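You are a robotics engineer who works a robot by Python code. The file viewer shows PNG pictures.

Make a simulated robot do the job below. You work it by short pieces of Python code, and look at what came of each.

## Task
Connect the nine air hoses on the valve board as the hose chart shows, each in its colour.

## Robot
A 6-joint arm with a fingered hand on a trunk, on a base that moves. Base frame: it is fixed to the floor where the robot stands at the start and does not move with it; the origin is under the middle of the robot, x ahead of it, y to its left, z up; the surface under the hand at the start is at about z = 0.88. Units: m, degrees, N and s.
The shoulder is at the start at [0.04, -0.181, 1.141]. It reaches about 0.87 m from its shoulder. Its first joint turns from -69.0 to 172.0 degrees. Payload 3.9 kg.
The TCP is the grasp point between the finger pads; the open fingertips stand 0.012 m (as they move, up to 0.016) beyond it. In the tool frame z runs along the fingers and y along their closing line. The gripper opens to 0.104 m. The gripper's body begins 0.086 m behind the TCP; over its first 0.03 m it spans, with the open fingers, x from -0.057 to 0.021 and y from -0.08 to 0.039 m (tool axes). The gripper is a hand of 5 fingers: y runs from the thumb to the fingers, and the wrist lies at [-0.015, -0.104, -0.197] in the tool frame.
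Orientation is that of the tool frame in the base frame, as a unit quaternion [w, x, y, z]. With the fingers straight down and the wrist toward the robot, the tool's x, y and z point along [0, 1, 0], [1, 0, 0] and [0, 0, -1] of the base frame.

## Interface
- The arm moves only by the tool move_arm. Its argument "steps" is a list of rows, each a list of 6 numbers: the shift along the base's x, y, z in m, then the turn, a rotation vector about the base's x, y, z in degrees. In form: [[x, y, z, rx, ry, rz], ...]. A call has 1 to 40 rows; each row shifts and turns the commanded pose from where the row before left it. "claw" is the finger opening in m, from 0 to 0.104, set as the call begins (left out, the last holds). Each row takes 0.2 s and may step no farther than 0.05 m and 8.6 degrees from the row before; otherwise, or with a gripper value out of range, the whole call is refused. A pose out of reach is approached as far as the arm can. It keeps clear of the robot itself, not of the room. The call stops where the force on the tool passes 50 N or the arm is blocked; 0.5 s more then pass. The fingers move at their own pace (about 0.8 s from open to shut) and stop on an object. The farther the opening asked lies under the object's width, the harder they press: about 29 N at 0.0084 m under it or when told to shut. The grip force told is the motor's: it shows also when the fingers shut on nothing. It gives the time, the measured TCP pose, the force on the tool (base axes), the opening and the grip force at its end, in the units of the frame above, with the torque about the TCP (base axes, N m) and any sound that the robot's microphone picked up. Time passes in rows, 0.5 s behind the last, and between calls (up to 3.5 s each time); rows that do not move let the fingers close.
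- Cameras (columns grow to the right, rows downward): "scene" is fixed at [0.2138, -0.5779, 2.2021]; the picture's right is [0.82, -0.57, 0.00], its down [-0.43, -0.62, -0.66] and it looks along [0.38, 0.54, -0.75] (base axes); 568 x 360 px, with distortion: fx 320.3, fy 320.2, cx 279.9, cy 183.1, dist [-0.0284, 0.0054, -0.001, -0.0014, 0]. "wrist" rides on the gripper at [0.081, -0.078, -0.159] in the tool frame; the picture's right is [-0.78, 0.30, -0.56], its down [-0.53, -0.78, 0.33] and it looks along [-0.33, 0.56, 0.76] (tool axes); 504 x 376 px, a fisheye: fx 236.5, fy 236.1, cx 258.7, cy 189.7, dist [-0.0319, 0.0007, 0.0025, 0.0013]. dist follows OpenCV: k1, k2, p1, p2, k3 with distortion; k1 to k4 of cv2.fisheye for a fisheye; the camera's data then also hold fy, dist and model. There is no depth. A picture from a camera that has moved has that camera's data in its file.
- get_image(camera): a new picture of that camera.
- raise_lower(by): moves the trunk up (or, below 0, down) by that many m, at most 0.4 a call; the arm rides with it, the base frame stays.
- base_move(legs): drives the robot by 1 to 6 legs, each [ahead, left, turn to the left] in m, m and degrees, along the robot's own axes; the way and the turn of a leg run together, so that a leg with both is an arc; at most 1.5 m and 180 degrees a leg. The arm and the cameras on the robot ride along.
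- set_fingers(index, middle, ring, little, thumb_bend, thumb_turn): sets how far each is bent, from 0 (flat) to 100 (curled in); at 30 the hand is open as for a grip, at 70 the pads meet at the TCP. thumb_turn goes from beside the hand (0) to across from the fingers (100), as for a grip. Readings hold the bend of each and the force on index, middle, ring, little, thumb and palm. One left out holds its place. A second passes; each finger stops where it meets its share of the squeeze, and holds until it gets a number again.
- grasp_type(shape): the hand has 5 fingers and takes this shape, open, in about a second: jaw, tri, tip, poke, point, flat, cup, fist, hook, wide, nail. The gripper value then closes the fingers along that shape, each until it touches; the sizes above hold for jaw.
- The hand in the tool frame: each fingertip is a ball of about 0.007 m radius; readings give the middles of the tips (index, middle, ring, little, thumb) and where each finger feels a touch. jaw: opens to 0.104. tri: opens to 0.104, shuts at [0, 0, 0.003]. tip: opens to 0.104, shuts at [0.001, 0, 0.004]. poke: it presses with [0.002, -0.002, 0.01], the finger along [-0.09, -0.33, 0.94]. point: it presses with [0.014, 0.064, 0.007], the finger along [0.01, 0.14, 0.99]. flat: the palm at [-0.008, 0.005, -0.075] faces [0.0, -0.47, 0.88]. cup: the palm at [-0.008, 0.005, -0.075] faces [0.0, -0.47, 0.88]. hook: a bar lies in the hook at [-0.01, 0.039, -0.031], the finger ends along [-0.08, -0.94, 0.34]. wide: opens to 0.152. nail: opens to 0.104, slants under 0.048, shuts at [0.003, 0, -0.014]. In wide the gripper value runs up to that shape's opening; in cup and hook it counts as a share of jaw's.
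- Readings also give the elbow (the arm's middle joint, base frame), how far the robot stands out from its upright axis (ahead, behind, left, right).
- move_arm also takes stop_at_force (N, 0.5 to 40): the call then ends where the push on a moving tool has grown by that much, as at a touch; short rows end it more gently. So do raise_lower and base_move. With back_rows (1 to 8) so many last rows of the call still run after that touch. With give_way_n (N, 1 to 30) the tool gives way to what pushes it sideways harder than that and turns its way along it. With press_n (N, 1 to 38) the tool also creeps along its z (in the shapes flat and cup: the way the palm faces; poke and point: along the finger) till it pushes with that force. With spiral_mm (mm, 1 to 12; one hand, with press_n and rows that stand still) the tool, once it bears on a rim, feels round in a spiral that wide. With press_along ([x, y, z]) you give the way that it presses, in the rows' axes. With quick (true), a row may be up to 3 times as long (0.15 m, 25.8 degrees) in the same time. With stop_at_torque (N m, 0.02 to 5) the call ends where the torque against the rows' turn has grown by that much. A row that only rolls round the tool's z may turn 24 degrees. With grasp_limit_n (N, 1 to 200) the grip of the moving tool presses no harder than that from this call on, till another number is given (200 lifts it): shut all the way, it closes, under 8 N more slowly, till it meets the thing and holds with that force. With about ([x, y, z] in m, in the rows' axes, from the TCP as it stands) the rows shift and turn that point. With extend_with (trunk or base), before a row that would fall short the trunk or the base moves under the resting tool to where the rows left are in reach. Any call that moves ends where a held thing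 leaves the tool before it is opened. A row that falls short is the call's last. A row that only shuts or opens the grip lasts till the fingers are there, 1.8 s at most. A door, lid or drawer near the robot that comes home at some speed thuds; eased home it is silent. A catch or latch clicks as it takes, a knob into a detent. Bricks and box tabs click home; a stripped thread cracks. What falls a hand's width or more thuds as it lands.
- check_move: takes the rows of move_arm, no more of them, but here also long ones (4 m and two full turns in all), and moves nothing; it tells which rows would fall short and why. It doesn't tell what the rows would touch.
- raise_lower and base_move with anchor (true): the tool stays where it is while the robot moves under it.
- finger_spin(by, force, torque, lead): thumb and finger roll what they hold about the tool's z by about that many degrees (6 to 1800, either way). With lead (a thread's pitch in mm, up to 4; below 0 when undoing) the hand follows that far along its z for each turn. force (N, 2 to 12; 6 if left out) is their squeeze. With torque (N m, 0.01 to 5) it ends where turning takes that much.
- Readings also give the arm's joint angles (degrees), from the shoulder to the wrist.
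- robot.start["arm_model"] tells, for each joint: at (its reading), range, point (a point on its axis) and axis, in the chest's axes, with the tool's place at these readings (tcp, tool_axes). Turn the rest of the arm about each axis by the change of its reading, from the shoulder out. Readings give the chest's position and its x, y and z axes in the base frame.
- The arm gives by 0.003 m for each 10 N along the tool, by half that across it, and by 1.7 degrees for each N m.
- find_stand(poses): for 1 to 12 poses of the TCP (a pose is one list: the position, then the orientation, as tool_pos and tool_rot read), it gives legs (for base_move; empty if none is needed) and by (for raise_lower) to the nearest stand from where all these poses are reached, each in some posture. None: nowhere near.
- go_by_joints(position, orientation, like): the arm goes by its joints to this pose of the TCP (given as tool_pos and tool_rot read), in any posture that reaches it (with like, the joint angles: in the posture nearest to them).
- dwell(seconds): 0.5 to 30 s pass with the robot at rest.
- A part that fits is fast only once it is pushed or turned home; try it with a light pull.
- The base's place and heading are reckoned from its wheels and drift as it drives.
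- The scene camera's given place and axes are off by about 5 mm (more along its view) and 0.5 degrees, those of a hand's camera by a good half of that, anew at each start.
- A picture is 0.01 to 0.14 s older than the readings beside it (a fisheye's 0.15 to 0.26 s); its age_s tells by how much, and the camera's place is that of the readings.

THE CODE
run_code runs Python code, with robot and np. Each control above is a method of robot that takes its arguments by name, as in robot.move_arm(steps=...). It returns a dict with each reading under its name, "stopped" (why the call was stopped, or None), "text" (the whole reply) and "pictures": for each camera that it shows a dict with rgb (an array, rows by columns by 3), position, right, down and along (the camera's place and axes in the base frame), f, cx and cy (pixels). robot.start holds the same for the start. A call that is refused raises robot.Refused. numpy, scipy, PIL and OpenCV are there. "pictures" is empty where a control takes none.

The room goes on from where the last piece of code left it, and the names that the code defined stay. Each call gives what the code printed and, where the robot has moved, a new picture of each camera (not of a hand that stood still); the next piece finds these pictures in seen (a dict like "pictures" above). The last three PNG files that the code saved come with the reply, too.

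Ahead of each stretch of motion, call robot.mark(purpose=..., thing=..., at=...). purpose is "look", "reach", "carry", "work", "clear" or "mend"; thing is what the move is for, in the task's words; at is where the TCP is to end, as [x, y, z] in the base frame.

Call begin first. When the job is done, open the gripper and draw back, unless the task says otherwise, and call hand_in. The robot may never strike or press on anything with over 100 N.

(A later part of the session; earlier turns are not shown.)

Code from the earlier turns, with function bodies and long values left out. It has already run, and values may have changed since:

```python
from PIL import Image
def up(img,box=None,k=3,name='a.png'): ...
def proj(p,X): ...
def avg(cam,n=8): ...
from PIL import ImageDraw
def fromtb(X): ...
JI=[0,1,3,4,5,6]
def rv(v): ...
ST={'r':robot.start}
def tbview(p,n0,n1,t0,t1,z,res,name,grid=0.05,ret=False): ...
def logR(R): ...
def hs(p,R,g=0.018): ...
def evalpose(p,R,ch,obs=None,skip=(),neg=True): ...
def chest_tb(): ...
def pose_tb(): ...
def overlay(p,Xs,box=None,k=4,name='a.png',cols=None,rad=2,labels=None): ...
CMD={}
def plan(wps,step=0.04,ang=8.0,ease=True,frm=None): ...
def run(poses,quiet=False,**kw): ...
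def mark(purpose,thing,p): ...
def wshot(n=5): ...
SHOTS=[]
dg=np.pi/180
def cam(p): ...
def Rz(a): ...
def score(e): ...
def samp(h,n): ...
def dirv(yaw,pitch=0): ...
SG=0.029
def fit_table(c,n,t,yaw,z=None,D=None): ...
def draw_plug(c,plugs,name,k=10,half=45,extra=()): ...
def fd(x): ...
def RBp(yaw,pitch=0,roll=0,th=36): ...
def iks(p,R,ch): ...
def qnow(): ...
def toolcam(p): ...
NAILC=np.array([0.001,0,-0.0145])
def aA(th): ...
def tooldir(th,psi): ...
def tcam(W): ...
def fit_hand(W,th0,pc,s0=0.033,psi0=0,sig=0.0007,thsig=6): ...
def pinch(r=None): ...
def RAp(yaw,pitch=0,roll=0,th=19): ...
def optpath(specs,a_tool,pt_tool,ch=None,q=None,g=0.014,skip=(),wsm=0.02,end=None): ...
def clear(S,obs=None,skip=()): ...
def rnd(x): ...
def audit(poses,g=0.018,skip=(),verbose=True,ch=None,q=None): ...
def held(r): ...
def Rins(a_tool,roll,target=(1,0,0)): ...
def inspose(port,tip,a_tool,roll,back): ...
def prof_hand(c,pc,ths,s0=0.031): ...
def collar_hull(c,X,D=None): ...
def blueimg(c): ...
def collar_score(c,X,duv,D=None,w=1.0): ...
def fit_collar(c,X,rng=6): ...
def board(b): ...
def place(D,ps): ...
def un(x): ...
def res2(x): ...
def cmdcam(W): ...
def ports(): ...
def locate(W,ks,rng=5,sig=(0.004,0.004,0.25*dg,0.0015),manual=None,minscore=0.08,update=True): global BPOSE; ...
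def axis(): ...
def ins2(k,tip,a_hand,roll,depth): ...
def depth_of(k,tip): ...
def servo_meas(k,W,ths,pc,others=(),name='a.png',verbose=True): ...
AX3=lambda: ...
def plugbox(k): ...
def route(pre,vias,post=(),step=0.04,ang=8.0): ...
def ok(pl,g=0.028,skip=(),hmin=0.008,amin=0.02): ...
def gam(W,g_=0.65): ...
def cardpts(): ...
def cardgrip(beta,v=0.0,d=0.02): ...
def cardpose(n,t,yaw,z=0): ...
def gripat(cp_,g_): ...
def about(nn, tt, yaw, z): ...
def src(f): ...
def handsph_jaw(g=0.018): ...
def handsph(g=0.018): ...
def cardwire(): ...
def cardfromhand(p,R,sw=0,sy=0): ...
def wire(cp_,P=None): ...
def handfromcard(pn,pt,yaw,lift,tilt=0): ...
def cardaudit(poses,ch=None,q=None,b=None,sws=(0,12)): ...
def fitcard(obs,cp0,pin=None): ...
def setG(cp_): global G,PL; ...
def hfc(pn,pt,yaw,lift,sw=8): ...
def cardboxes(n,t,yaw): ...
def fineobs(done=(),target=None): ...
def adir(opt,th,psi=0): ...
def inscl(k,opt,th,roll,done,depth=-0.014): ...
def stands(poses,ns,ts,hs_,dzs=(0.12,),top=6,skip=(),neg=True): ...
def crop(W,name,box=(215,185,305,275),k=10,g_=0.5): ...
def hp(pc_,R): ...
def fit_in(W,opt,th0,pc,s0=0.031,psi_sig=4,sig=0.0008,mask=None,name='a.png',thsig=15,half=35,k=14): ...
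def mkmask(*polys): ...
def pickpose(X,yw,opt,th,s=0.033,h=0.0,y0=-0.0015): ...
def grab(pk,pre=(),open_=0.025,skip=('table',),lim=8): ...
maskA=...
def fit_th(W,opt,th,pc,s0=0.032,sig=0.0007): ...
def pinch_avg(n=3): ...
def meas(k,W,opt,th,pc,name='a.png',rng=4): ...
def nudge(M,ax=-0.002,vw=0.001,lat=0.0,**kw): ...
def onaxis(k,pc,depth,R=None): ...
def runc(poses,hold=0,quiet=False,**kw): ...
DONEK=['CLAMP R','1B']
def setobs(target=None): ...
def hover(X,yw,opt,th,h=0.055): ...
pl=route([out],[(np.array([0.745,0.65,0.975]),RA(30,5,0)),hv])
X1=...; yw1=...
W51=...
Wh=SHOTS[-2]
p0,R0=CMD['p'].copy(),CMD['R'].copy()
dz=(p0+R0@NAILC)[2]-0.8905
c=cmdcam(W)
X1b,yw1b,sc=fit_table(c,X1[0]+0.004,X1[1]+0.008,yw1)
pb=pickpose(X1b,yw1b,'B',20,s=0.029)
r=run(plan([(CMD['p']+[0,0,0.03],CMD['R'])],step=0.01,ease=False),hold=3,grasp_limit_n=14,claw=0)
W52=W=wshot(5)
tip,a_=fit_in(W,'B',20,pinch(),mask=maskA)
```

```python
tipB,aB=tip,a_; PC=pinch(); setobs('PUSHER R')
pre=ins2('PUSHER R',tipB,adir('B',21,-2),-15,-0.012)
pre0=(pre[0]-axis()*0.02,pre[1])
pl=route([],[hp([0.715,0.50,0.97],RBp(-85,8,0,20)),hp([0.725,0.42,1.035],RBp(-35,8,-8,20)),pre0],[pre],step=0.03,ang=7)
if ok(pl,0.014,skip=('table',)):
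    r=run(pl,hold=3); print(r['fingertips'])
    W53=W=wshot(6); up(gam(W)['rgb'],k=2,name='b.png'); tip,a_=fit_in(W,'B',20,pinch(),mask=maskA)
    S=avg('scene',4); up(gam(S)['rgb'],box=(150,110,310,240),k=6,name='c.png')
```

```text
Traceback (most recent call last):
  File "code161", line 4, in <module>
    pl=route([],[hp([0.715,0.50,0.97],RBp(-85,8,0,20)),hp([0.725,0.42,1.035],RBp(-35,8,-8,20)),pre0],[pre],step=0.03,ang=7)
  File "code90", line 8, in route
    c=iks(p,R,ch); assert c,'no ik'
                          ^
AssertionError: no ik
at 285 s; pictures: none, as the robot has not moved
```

```python
def ev(ps,ch=None):
    for p,R in ps:
        e=evalpose(p,R,ch or chest_tb()); print(score(e),None if e is None else (e[0][JI].round().astype(int).tolist(),rnd(e[3])),rnd(clear(hs(p,R,0.014))))
ev([hp([0.715,0.50,0.97],RBp(-85,8,0,20)),hp([0.725,0.42,1.035],RBp(-35,8,-8,20)),hp([0.725,0.42,1.035],RBp(-35,15,-20,20)),pre0,pre])
for ro in (-15,-22,-30):
    print(ro); ev([ins2('PUSHER R',tipB,adir('B',21,-2),ro,0.0),ins2('PUSHER R',PC,adir('B',32,-2),ro,-0.011)])
```

```text
20 ([15, 39, 107, 1, -94, 16], (0.057, 'table', 2)) (0.056, 'fit 4A', 2)
-99 None (0.06, 'fit PUSHER L', 9)
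-99 None (0.055, 'fit PUSHER L', 10)
26 ([26, 76, 75, 88, -88, -84], (0.117, 'board', 6)) (0.042, 'cap PUSHER R', 10)
17 ([41, 66, 67, 74, -97, -89], (0.102, 'board', 6)) (0.022, 'cap PUSHER R', 13)
-15
15 ([48, 61, 61, 66, -100, -93], (0.094, 'board', 6)) (0.01, 'cap PUSHER R', 13)
28 ([38, 67, 67, 76, -86, -97], (0.098, 'board', 6)) (0.001, 'cap PUSHER R', 13)
-22
13 ([47, 60, 65, 59, -101, -92], (0.093, 'chart', 7)) (0.01, 'cap PUSHER R', 13)
26 ([38, 65, 70, 68, -88, -95], (0.103, 'board', 6)) (0.002, 'cap PUSHER R', 13)
-30
11 ([46, 57, 68, 50, -103, -93], (0.089, 'chart', 7)) (0.01, 'tube PUSHER', 10)
23 ([38, 62, 74, 58, -91, -95], (0.105, 'chart', 7)) (0.002, 'tube PUSHER', 10)
at 285 s; pictures: none, as the robot has not moved
```

```python
pl=route([],[hp([0.715,0.50,0.97],RBp(-85,8,0,20)),pre0],[pre],step=0.03,ang=7)
good=ok(pl,0.014,skip=('table',))
for p,R in pl[::2]:
    a__=R@aB; print((p+R@PC).round(3),'yaw %.0f pitch %.0f'%(np.degrees(np.arctan2(a__[1],a__[0])),np.degrees(np.arcsin(a__[2]))))
```

```text
rows 20 ikerr 0.000 jump 9 margin (16, 0, [24, 24, 93, -17, -99, 32]) arm (0.102, 'board', 6, 19) hand (0.022, 'cap PUSHER R', 13, 19) end [41, 66, 67, 74, -97, -89]
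[0.72  0.535 0.926] yaw -112 pitch 2
[0.716 0.51  0.954] yaw -99 pitch 5
[0.716 0.498 0.971] yaw -86 pitch 10
[0.722 0.484 0.983] yaw -73 pitch 13
[0.727 0.471 0.995] yaw -59 pitch 15
[0.73  0.456 1.008] yaw -45 pitch 15
[0.732 0.44  1.021] yaw -31 pitch 12
[0.736 0.419 1.035] yaw -18 pitch 7
[0.743 0.391 1.046] yaw -6 pitch 2
[0.761 0.366 1.048] yaw 1 pitch 2
at 285 s; pictures: scene, wrist
```

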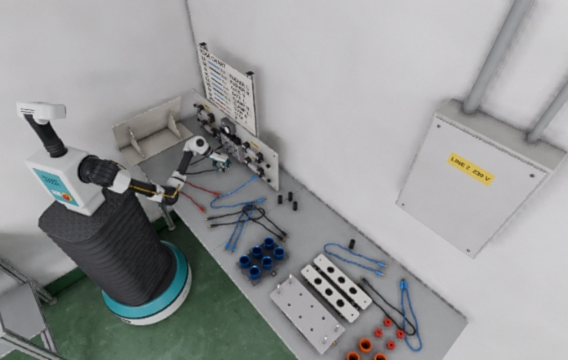

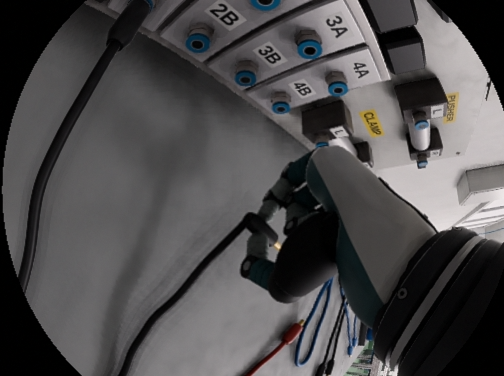

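```python
r=run(pl,hold=3); print(r['fingertips'])
W53=W=wshot(6); up(gam(W)['rgb'],k=2,name='b.png'); tip,a_=fit_in(W,'B',20,pinch(),mask=maskA)
S=avg('scene',4); up(gam(S)['rgb'],box=(150,110,310,240),k=6,name='c.png')
```

```text
t 290.2 stop: None | tcp [0.7787 0.3641 1.0352] err mm [-1.9 -0.6 -1.1] [ 0.  -0.3 -0.1] | F [ 0.4  0.7 -0.3] gap 0.0072 grip 6.3 ff [6.1, 0.0, 0.0, 0.1, 6.0, 0.1]
    {'mean force': [0.08, 0.16, -0.33], 'touch': [[0.0032, 0.0052, -0.013], None, None, None, [0.0035, -0.0084, -0.014]]}
[[0.0031, 0.0103, -0.0134], [-0.0095, -0.0021, -0.0586], [-0.0255, -0.0044, -0.0661], [-0.0379, -0.0066, -0.0707], [0.0032, -0.0142, -0.0146]]
  th 19.3 psi -2.2 off -0.8 -0.4 s 31.1 tip [-25.7  -3.2  -2.5] score 3517
  th 20.0 psi -1.9 off -0.6 -0.6 s 30.8 tip [-25.3  -3.2  -2.4] score 3515
  th 20.4 psi -1.9 off -0.6 -0.6 s 31.2 tip [-25.7  -3.2  -2.1] score 3509
at 290 s; pictures: scene, wrist, b.png, a.png, c.png
```

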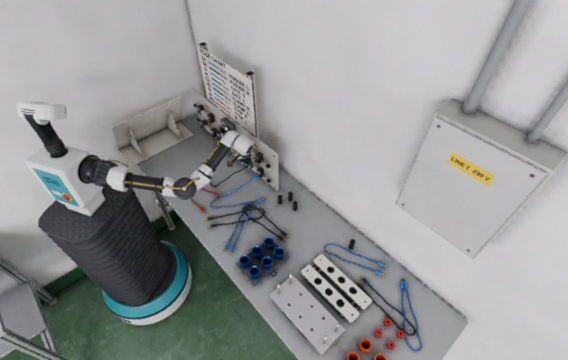

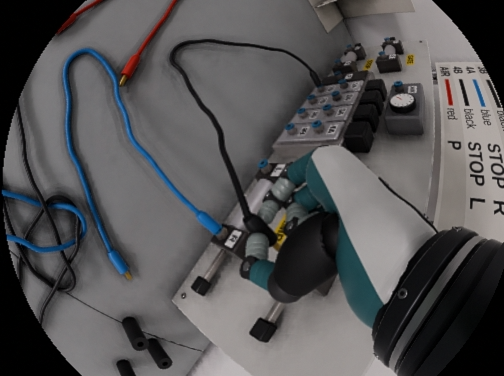

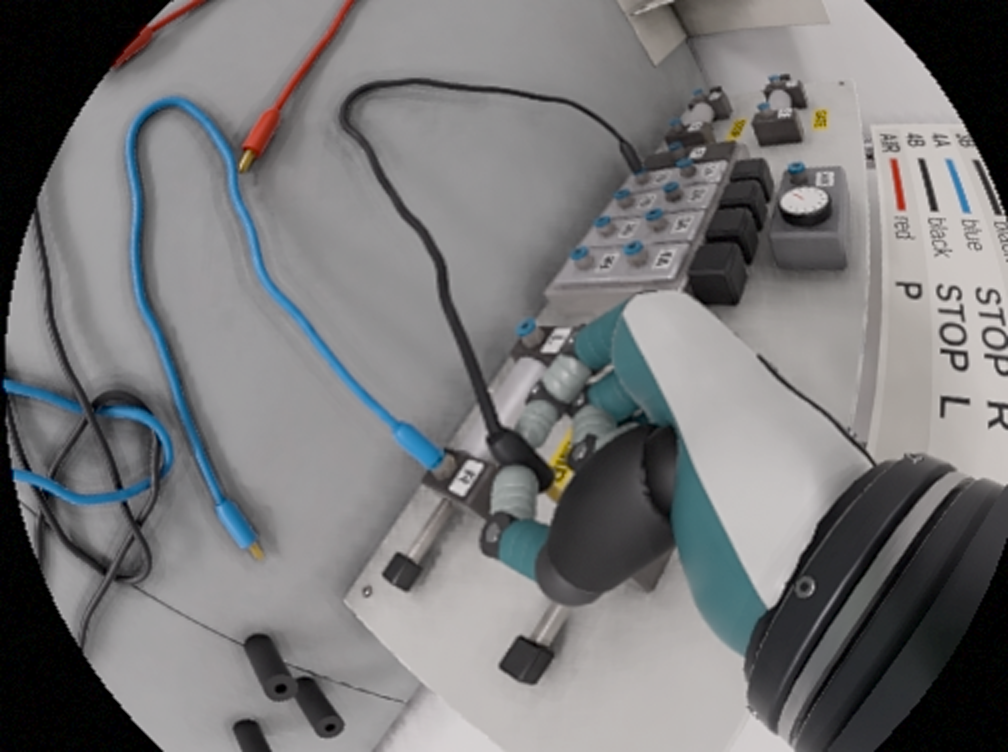

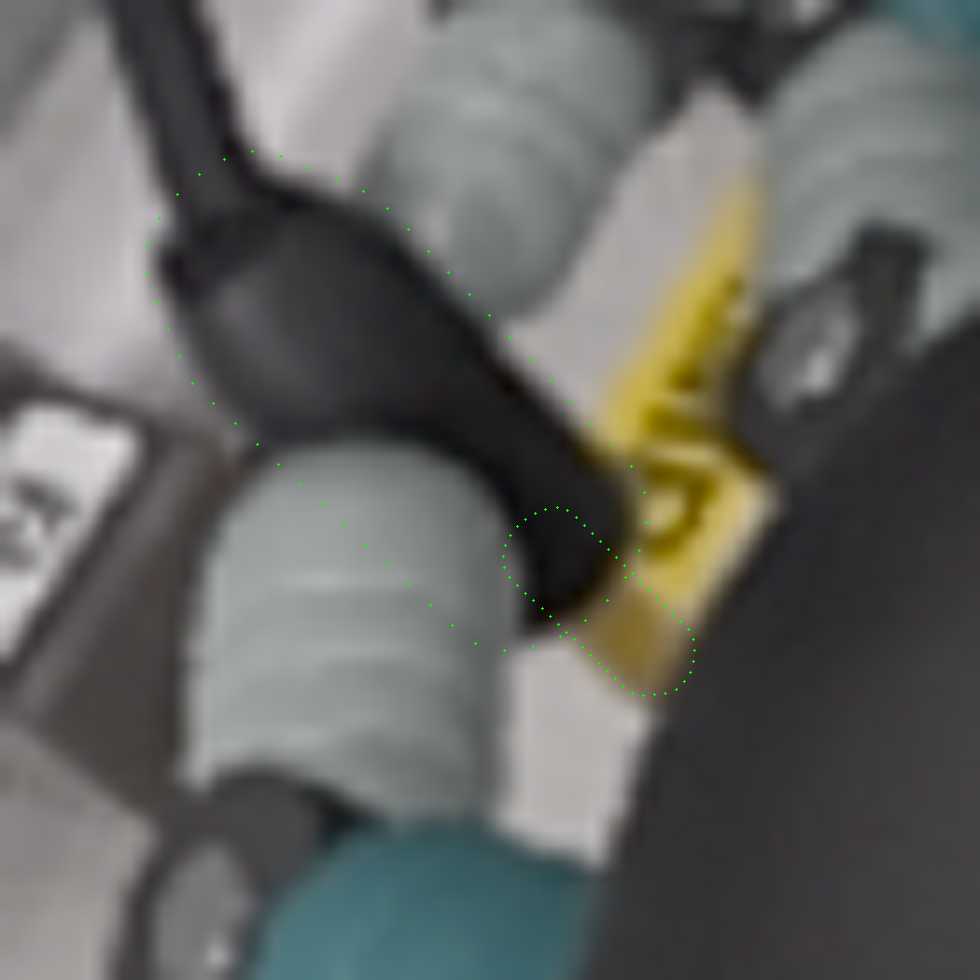

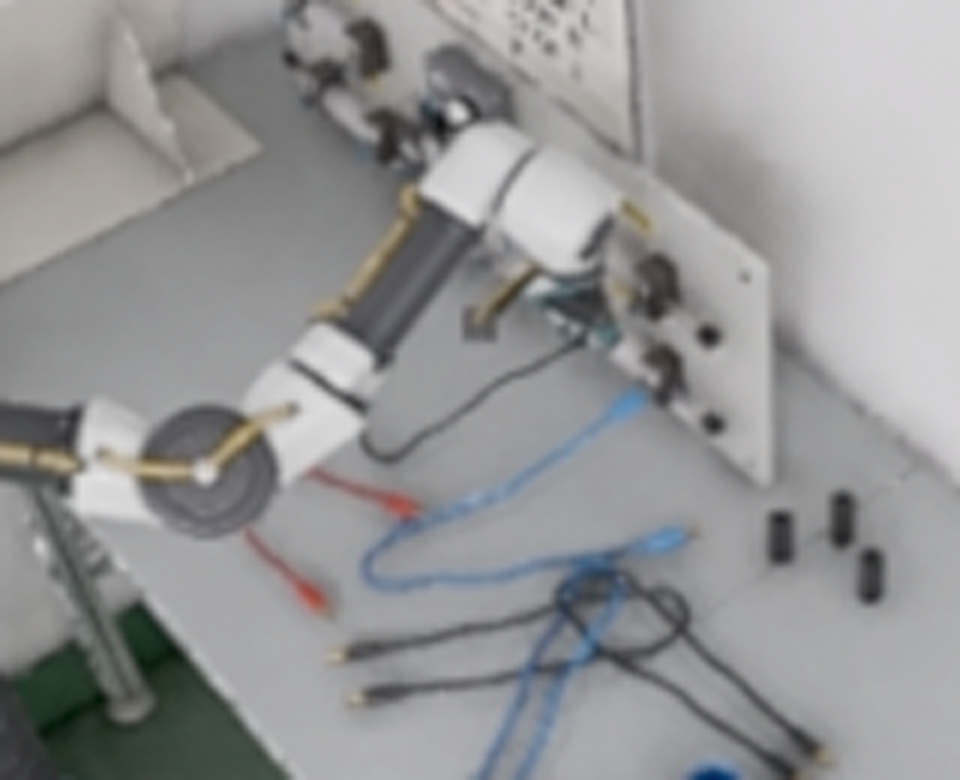

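```python
_=locate(W53,['CLAMP L','4A','4B','3A','3B','2A','2B','AIR'],sig=(0.003,0.003,0.1*dg,0.0015))
tipB,aB=fit_th(W53,'B',19.5,pinch_avg(2),s0=0.031); print(depth_of('PUSHER R',tipB))
mark('work','black plug into PUSHER R',ins2('PUSHER R',PC,adir('B',21,-2),-15,-0.015)[0])
tgt=ins2('PUSHER R',tipB,adir('B',22,-2),-15,-0.002)
r=run(plan([tgt],step=0.006,ease=False),hold=3,grasp_limit_n=28,claw=0); print(r['fingertips'][0],r['fingertips'][4])
W54=W=wshot(6); _=locate(W,['CLAMP L','4A','4B','3A','3B','2A','2B','AIR'],sig=(0.003,0.003,0.1*dg,0.0015))
def bview(k,W,tip,a_,name='a.png'):
    c=tcam(W); cc=cmdcam(W); I=draw_plug(gam(c,0.8),[(tip,a_)],None,half=32,k=15); dd=ImageDraw.Draw(I)
    for u,v_ in samp(collar_hull(cc,ports()[k]),40)[0]:
        u=(u-I.org[0]+.5)*I.k-.5;v_=(v_-I.org[1]+.5)*I.k-.5; dd.ellipse([u-1.5,v_-1.5,u+1.5,v_+1.5],fill='red')
    I.save(name)
tipB,aB=fit_th(W,'B',19.5,pinch(),s0=0.031); print(depth_of('PUSHER R',tipB)); bview('PUSHER R',W,tipB,aB)
```

```text
board [8.116e-01 6.462e-01 3.865e-01 3.000e-04] shift mm [-0.7 -0.3 -0.5] res px {'CLAMP L': 0.4, '4A': 0.1, '4B': 0.0, '3A': 0.2, '3B': 0.0, '2A': 0.1, '2B': 0.2, 'AIR': 0.5}
  th 19.5 psi -2.0 off [-0.6 -0.7] s 30.6 score 3420 tip [-25.4  -3.4  -3. ]
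[-11.3   0.3  -0.6]
t 291.3 stop: None | tcp [0.7897 0.3641 1.0347] err mm [ 0.3  0.  -1.5] [-0.   0.1 -0.2] | F [ 0.2 -0.  -0.6] gap 0.0073 grip 12.4 ff [11.5, 0.0, 0.0, 0.1, 11.5, 0.0]
    {'mean force': [-0.34, 0.07, -0.28], 'touch': [[0.001, 0.0046, -0.0114], None, None, None, [0.0019, -0.0074, -0.013]]}
[0.0031, 0.0103, -0.0134] [0.0031, -0.0132, -0.0149]
board [8.113e-01 6.456e-01 4.238e-01 3.000e-04] shift mm [-0.3 -0.6 -0. ] res px {'CLAMP L': 0.3, '4A': 0.2, '4B': 0.1, '3A': 0.1, '3B': 0.1, '2A': 0.2, '2B': 0.3, 'AIR': 0.2}
  th 19.5 psi -1.5 off [-0.3 -0.5] s 28.6 score 3612 tip [-25.3  -2.7  -2.4]
[-1.6  1.  -1.2]
at 291 s; pictures: scene, wrist, a.png
```

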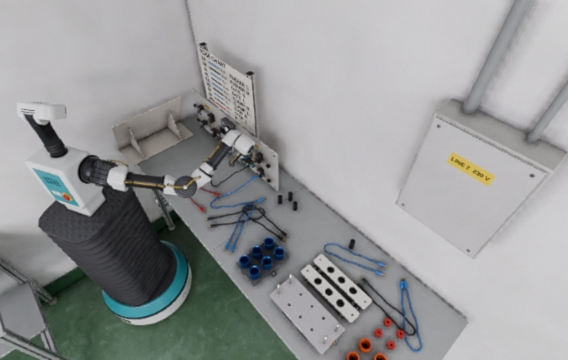

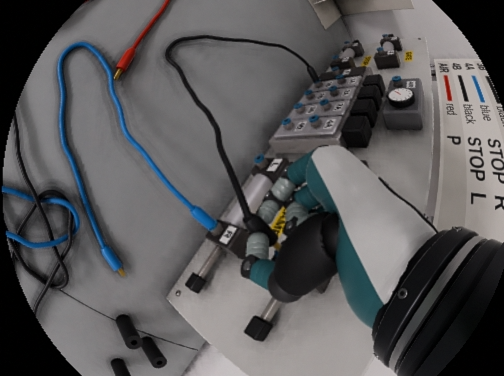

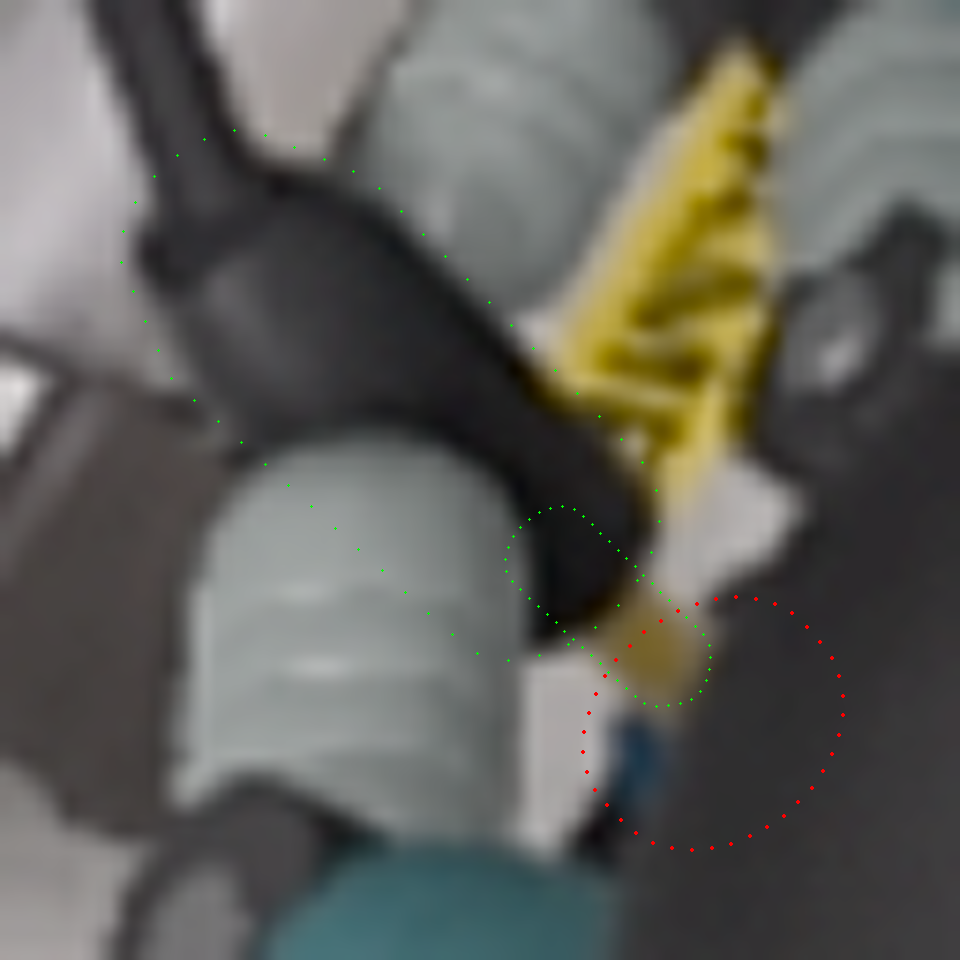

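```python
def spiral(k,tip,mm=3,pn=8,hold=5):
    d0=depth_of(k,tip)
    r=run([],hold=hold,press_n=pn,press_along=AX3(),spiral_mm=mm); print('depth',d0,'->',depth_of(k,tip),r['fingertips'][0],r['fingertips'][4]); return r
d=depth_of('PUSHER R',tipB)*1e-3
r=run([(CMD['p']+[0,-d[1]*0.7,-d[2]*0.7],CMD['R'])],quiet=True)
r=spiral('PUSHER R',tipB); print(r['text'])
W55=W=wshot(5); bview('PUSHER R',W,tipB,aB)
```

```text
t 296.5 stop: stopped in row 5: it sank and bears again, or is held from two sides; the commanded pose is now the measured o | tcp [0.803  0.3657 1.0357] err mm [13.4  2.1 -0.9] [ 0.  -0.2  0.9] | F [-4.8 -1.1 -0.1] gap 0.0071 grip 28.0 ff [24.5, 0.0, 0.0, 0.0, 25.8, 0.1]
    {'mean force': [-3.15, 0.55, -1.2], 'touch': [[0.0016, 0.0047, -0.0108], None, None, None, [0.0011, -0.007, -0.0114]], 'the tool went since the first touch': [0.005, 0.0013, 0.0004]}
depth [-1.6  0.5 -0.4] -> [11.8  2.8 -1.3] [0.0046, 0.0105, -0.0139] [0.0041, -0.0118, -0.014]
time_s: 296.5
tool_pos: [0.758, 0.4516, 1.0357]
tool_rot: [0.196, -0.106, 0.968, -0.119]
wrist_force: [-4.7, -1.6, -0.1]
mean force: [-3.15, 0.55, -1.2]
torque: [-0.03, 0.0, 0.03]
finger_gap: 0.0071
grip_force: 28.0
shape: nail
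bend: [75.0, 100.0, 100.0, 100.0, 50.0, 100.0]
finger forces: [24.5, 0.0, 0.0, 0.0, 25.8, 0.1]
fingertips: [[0.0046, 0.0105, -0.0139], [-0.0088, -0.0025, -0.0588], [-0.0257, -0.0038, -0.0649], [-0.0379, -0.0066, -0.0707], [0.0041, -0.0118, -0.014]]
touch: [[0.0016, 0.0047, -0.0108], -, -, -, [0.0011, -0.007, -0.0114]]
joint angles: [50.5, 60.1, 0.0, 59.2, 64.3, -100.1, -95.5]
elbow: [0.4079, 0.4391, 1.1477]
joints allow a turn about the tool's z of: [30.0, -20.0]
the tool went since the first touch: [0.005, 0.0013, 0.0004]
trunk travel left (down, up): [-0.34, 0.117]
robot x, y, heading: [0.0007, 0.7218, 36.4]
stands out: [0.496, 0.309, 0.284, 0.736]
chest position: [-0.0122, 0.7052, 1.2369]
chest axes: [[0.8051, 0.5919, -0.0377], [-0.5922, 0.8058, 0.0041], [0.0328, 0.0191, 0.9993]]
stopped in row 5: it sank and bears again, or is held from two sides; the commanded pose is now the measured one
at 297 s; pictures: scene, wrist, a.png
```

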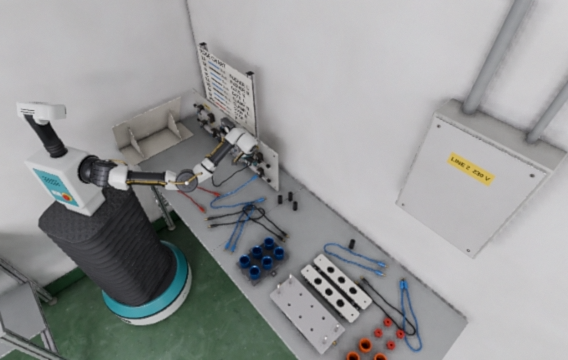

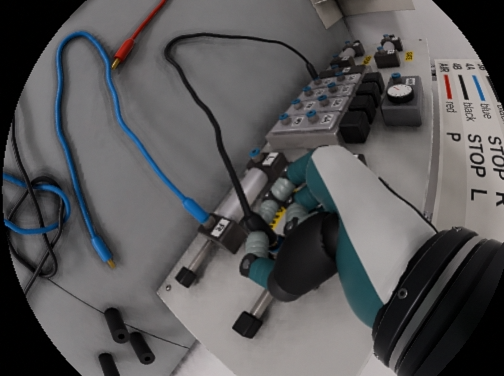

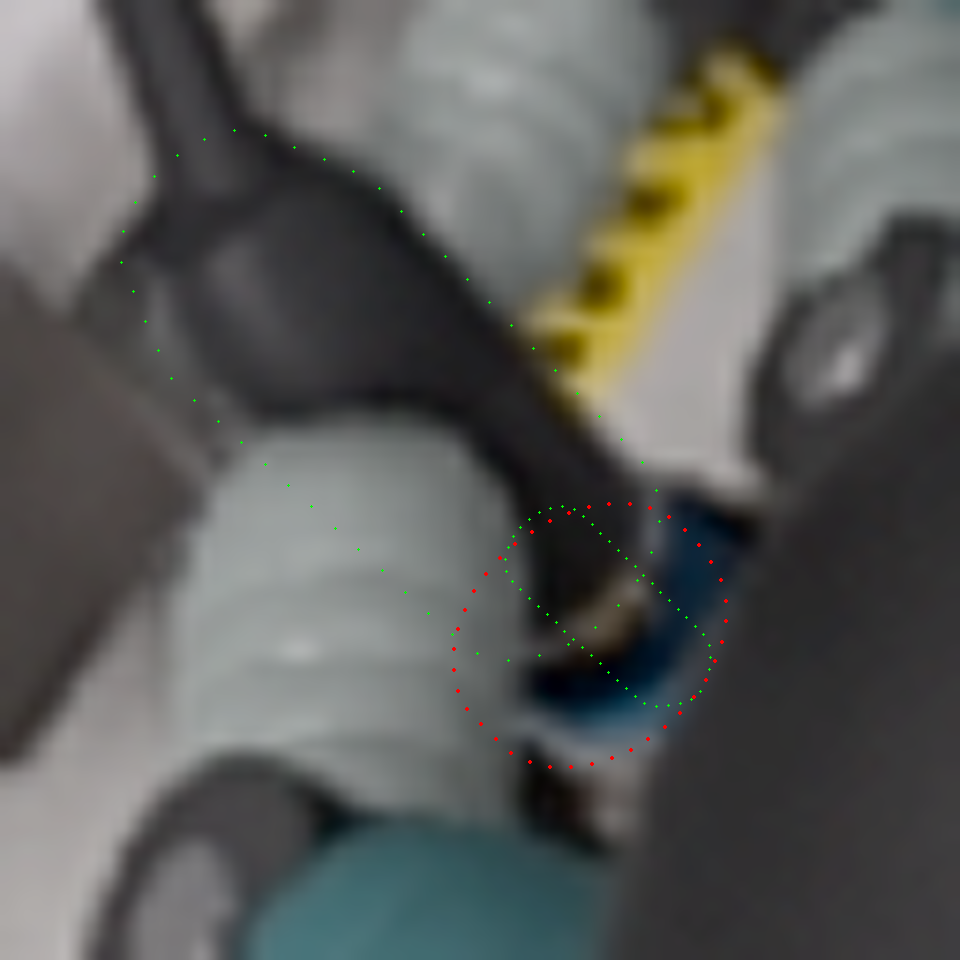

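```python
def pushhome(pc,Rn=None,dist=0.016,lat=np.zeros(3),n0=2,step=0.002,hold=2):
    P0=CMD['p']+CMD['R']@pc+lat; R0=CMD['R']; Rn=R0 if Rn is None else Rn; w=np.degrees(logR(Rn@R0.T))
    n=int(np.ceil(dist/step)); nr=max(1,int(np.ceil(np.linalg.norm(w)/4))); pl=[]
    for i in range(1,n+1):
        R=rv(w*min(1,i/nr))@R0; pl.append((P0+axis()*dist*i/n-R@pc,R))
    return runc(pl,hold=hold)
pc=np.array([0.003,-0.001,-0.012]); Rn=Rins(adir('B',33,-1),-15,axis())
r=pushhome(pc,Rn,0.015); print(r['fingertips'][0],r['fingertips'][4]); print(depth_of('PUSHER R',pc))
W56=W=wshot(5); crop(W,'a.png',box=(225,195,305,275),k=11)
```

```text
t 298.6 stop: None | tcp [0.8137 0.3642 1.0376] err mm [-6.  -1.9  0.4] [0. 0. 0.] | F [-22.    1.8  -2. ] gap 0.0071 grip 28.5 ff [28.9, 0.0, 0.0, 0.0, 30.5, 0.0]
    {'mean force': [-21.3, -1.38, -1.66], 'touch': [[0.0009, 0.0059, -0.0107], None, None, None, [0.006, -0.0054, -0.0141]]}
[0.0043, 0.01, -0.0131] [0.0067, -0.0111, -0.0162]
[-3.1  2.6 -3.1]
at 299 s; pictures: scene, wrist, a.png
```

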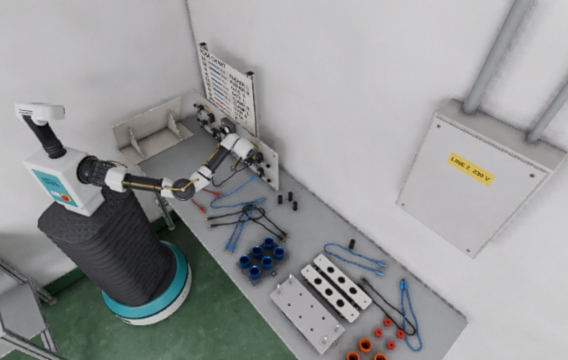

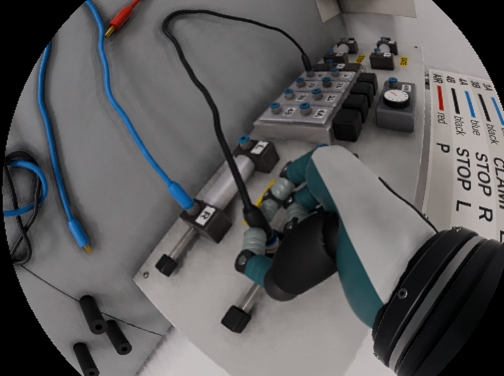

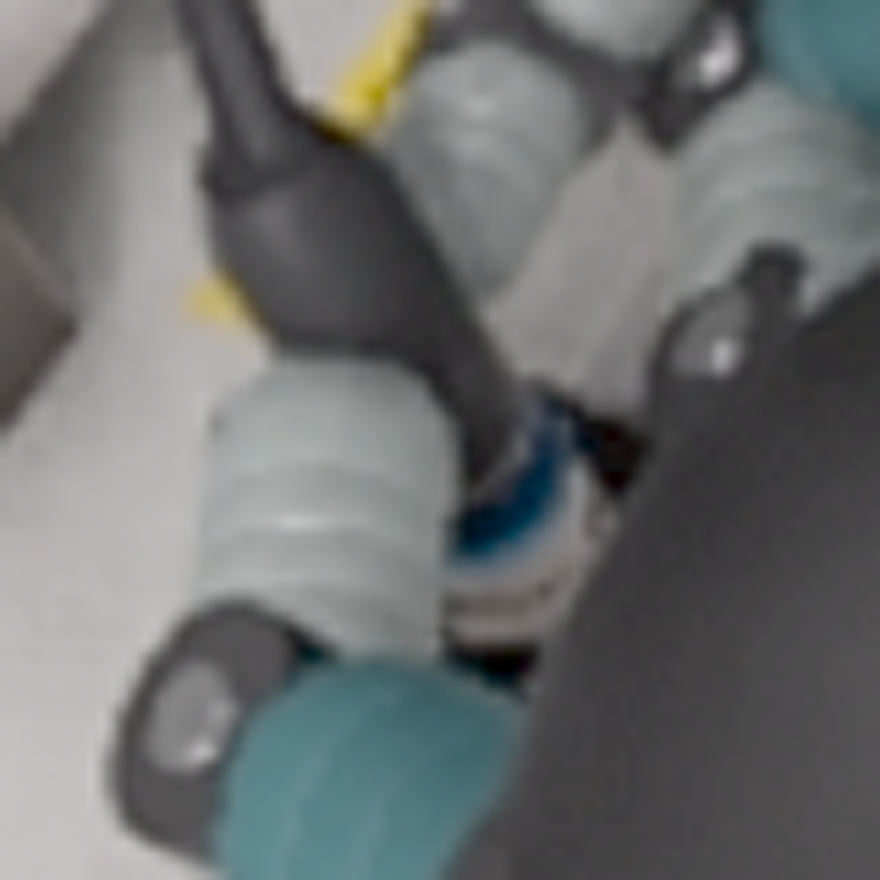

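```python
print(ST['r']['torque'], ST['r']['text'].count('heard'))
Wm=dict(W56); Wm['cmd']=pose_tb()
_=locate(Wm,['CLAMP L','4A','4B','3A','3B','2A','2B','AIR'],sig=(0.003,0.003,0.1*dg,0.0015),update=False)
def seatview(k,W,gaps=(0,0.004),name='a.png',half=28,kk=16,rng=4):
    W=dict(W); W['cmd']=W.get('meas',W['cmd']); cc=cmdcam(W); X=ports()[k]
    ims=[]
    for g_ in gaps:
        I=draw_plug(gam(cc,0.7),[(X+axis()*(0.015-g_),axis())],None,half=half,k=kk); dd=ImageDraw.Draw(I)
        for u,v_ in samp(collar_hull(cc,X),40)[0]:
            u=(u-I.org[0]+.5)*I.k-.5;v_=(v_-I.org[1]+.5)*I.k-.5; dd.ellipse([u-1.5,v_-1.5,u+1.5,v_+1.5],fill='red')
        ims.append(I)
    J=Image.new('RGB',(sum(i.width for i in ims),ims[0].height))
    for i,I in enumerate(ims): J.paste(I,(i*I.width,0))
    J.save(name)
seatview('PUSHER R',Wm,kk=14)
```

```text
[0.0, -0.09, 0.16] 0
board [ 8.134e-01  6.458e-01  4.155e-01 -3.000e-04] shift mm [ 2.1  0.2 -0.6] res px {'CLAMP L': 0.1, '4A': 0.1, '4B': 0.1, '3A': 0.1, '3B': 0.1, '2A': 0.1, '2B': 0.2, 'AIR': 0.1}
at 299 s; pictures: a.png
```

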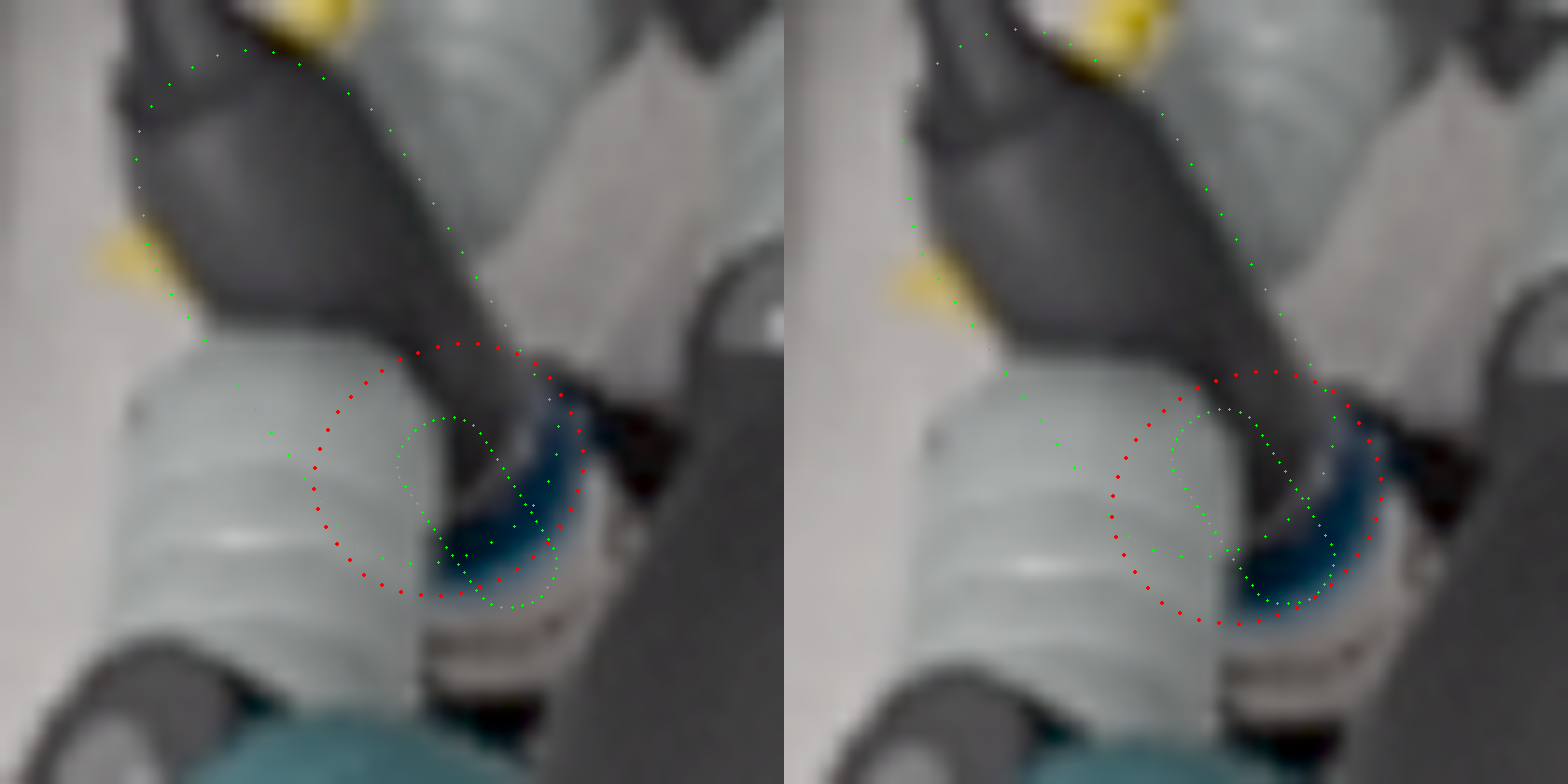

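```python
Rn=Rz(4)@Rins(adir('B',30,-1),-15,axis())
r=pushhome(pc,Rn,0.0045,lat=np.array([0,-0.0005,0.0005]),step=0.0015,hold=3); print(r['fingertips'][0],r['fingertips'][4],r['torque'])
W57=W=wshot(5); W['meas']=pose_tb(); seatview('PUSHER R',W,kk=14)
```

```text
t 299.9 stop: None | tcp [0.8186 0.3636 1.0368] err mm [-5.2 -2.5 -0.5] [0. 0. 0.] | F [-16.9  -0.1  -3. ] gap 0.0068 grip 28.1 ff [30.5, 0.0, 0.0, 0.0, 28.2, 0.0]
    {'mean force': [-16.22, -2.28, -3.49], 'touch': [[0.0024, 0.0061, -0.0126], None, None, None, [0.006, -0.0051, -0.0152]], 'heard': 'snap'}
[0.0043, 0.01, -0.0131] [0.006, -0.0096, -0.0166] [-0.01, -0.1, 0.07]
at 300 s; pictures: scene, wrist, a.png
```

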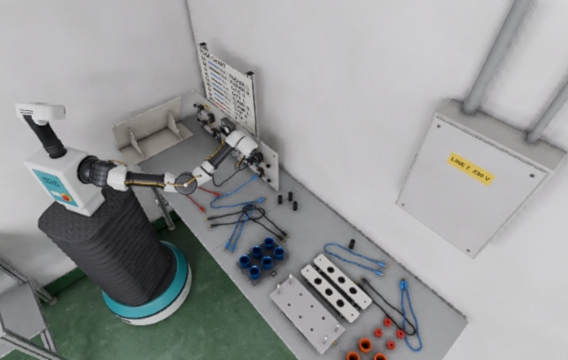

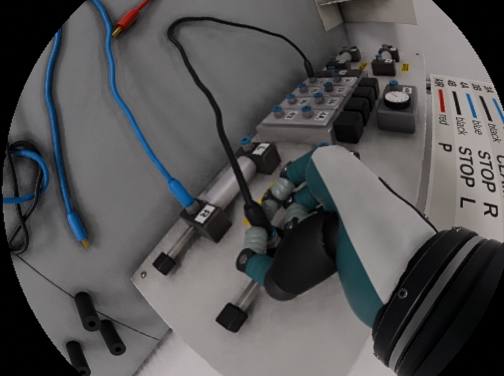

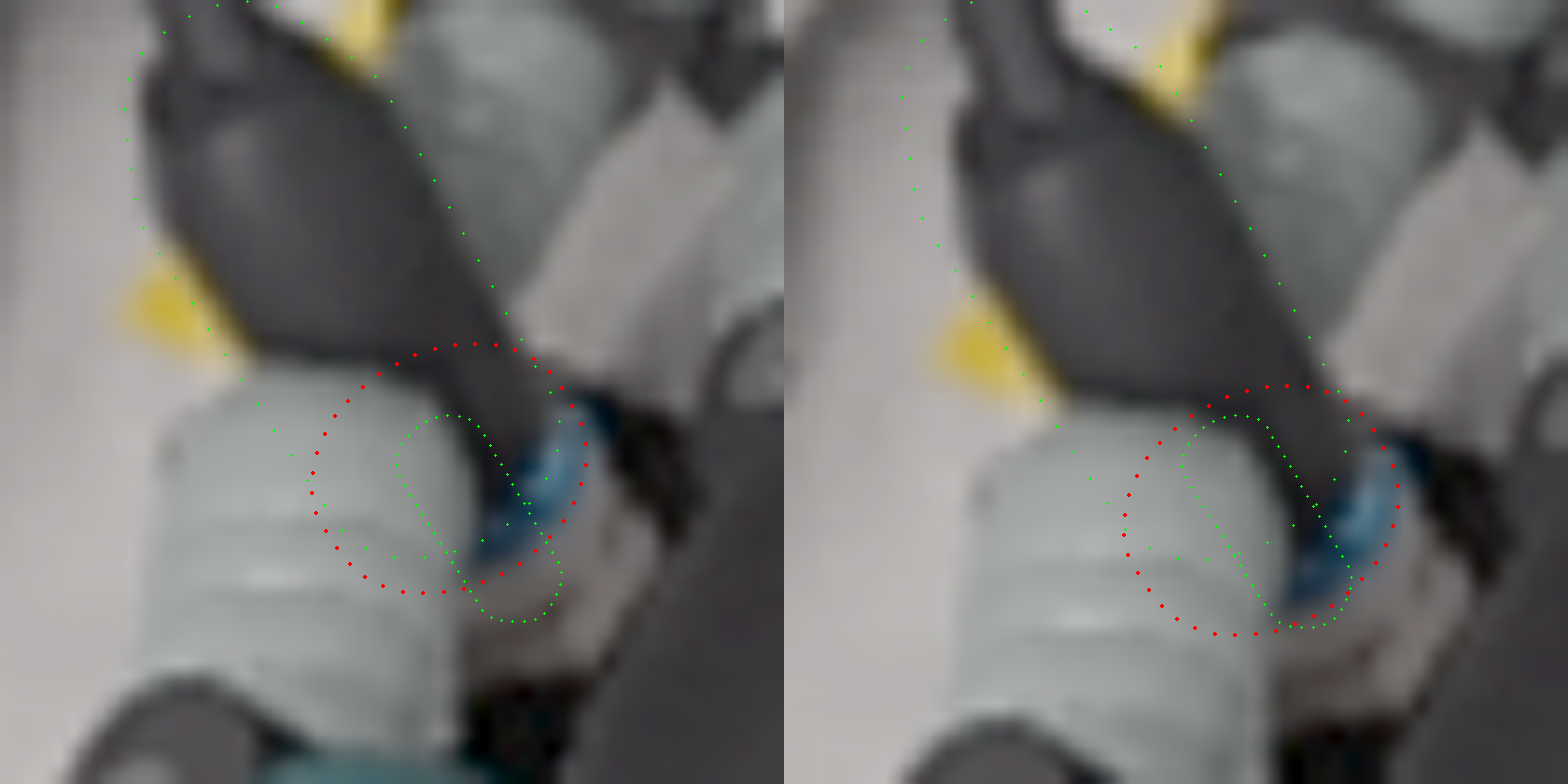

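```python
r=pushhome(pc,None,0.004,lat=np.array([0,-0.0005,-0.001]),step=0.0014,hold=3); print(r['fingertips'][0],r['fingertips'][4],r['torque'])
W58=W=wshot(5); W['meas']=pose_tb()
I=Image.new('RGB',(1500,750)); I.paste(crop(W57,None,box=(240,200,290,250),k=15),(0,0)); I.paste(crop(W58,None,box=(240,200,290,250),k=15),(750,0)); I.save('a.png')
```

```text
t 301.2 stop: None | tcp [0.8197 0.3634 1.0365] err mm [-8.1 -2.2  0.2] [0. 0. 0.] | F [-26.3   1.6  -4.4] gap 0.007 grip 27.9 ff [39.2, 0.0, 0.0, 0.0, 28.7, 0.0]
    {'mean force': [-26.42, -1.84, -4.29], 'touch': [[0.0024, 0.0079, -0.0109], None, None, None, [0.0063, -0.005, -0.015]]}
[0.0043, 0.0112, -0.0126] [0.006, -0.0096, -0.0166] [0.02, -0.2, 0.17]
at 301 s; pictures: scene, wrist, a.png
```

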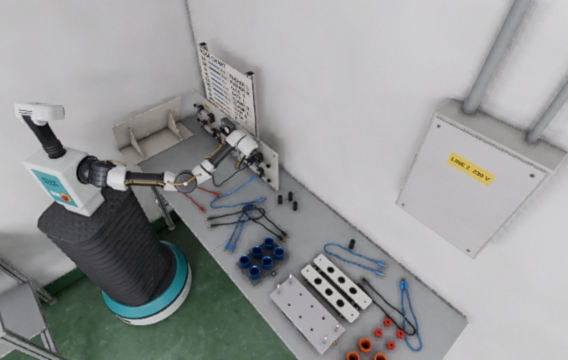

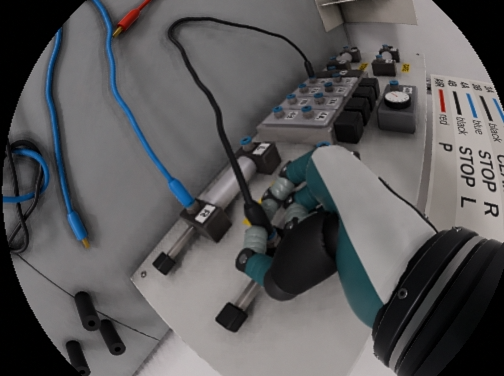

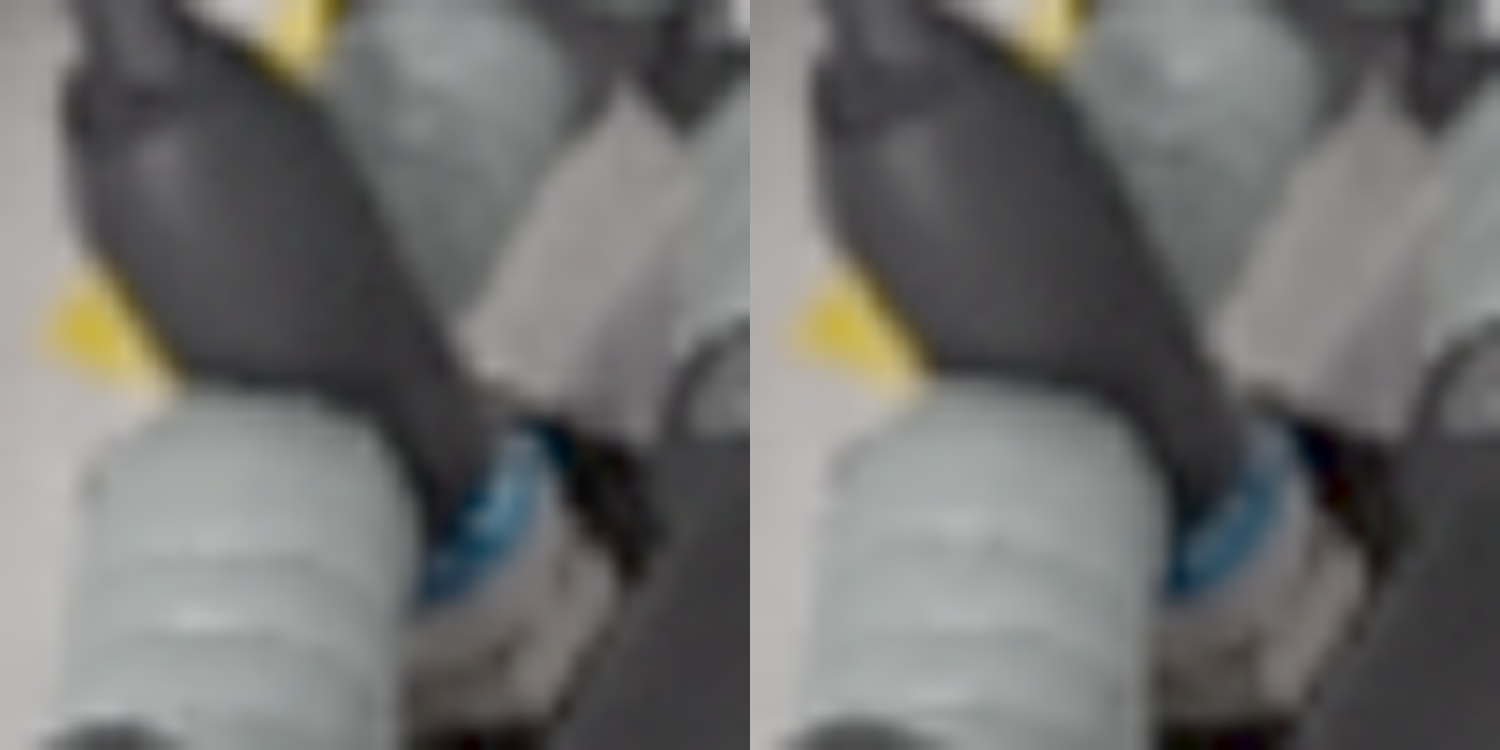

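```python
def release(back=0.011,gap=0.027):
    p0=CMD['p'].copy()
    r=runc([(p0-axis()*back*i/3,CMD['R']) for i in range(1,4)],quiet=True)
    r=runc([],hold=1,claw=gap); return r
mark('clear','black plug in PUSHER R',CMD['p']+[-0.05,0,0.04])
r=release(); DONEK.append('PUSHER R'); setobs()
W59=W=wshot(6); crop(W,'a.png',box=(230,190,300,260),k=12)
best=[]
for i,W_ in enumerate(SHOTS):
    if 'cmd' not in W_ or W_['r']['time_s']<120: continue
    c=cam(W_); uv=proj(c,fromtb([0.67,0.23,0.885]))[0]; d=np.linalg.norm(c['position']-fromtb([0.67,0.23,0.885]))
    if 0<uv[0]<504 and 0<uv[1]<376 and d<0.45: print(i,W_['r']['time_s'],uv.round(),d.round(3))
tbview(gam(cmdcam(W53)),0.55,0.80,0.10,0.36,0.886,0.0003,'b.png')
```

```text
t 303.5 stop: None | tcp [0.8183 0.3662 1.0348] err mm [ 1.5  0.7 -1.5] [0. 0. 0.] | F [-1.   0.6  0.2] gap 0.0272 grip 0.0 ff [0.0, 0.0, 0.0, 0.0, 0.0, 0.0]
    {'mean force': [-0.8, -0.66, 0.71]}
21 127.9 [362. 134.] 0.286
22 127.9 [362. 134.] 0.286
23 130.6 [359. 170.] 0.318
24 132.4 [362. 170.] 0.32
25 133.1 [361. 171.] 0.317
26 134.9 [363. 172.] 0.319
27 134.9 [363. 172.] 0.319
28 138.8 [362. 173.] 0.322
29 140.2 [363. 175.] 0.324
30 140.2 [363. 175.] 0.324
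31 143.4 [370. 173.] 0.325
32 144.9 [375. 176.] 0.329
33 144.9 [375. 176.] 0.329
34 146.7 [374. 176.] 0.328
35 147.8 [374. 176.] 0.327
36 148.8 [375. 175.] 0.329
75 290.2 [ 53. 235.] 0.3
76 291.3 [ 45. 230.] 0.298
77 296.5 [ 35. 218.] 0.298
78 298.6 [  8. 197.] 0.274
79 299.9 [  9. 185.] 0.277
80 301.2 [ 10. 184.] 0.277
81 303.5 [  8. 188.] 0.276
at 304 s; pictures: scene, wrist, a.png, b.png
```

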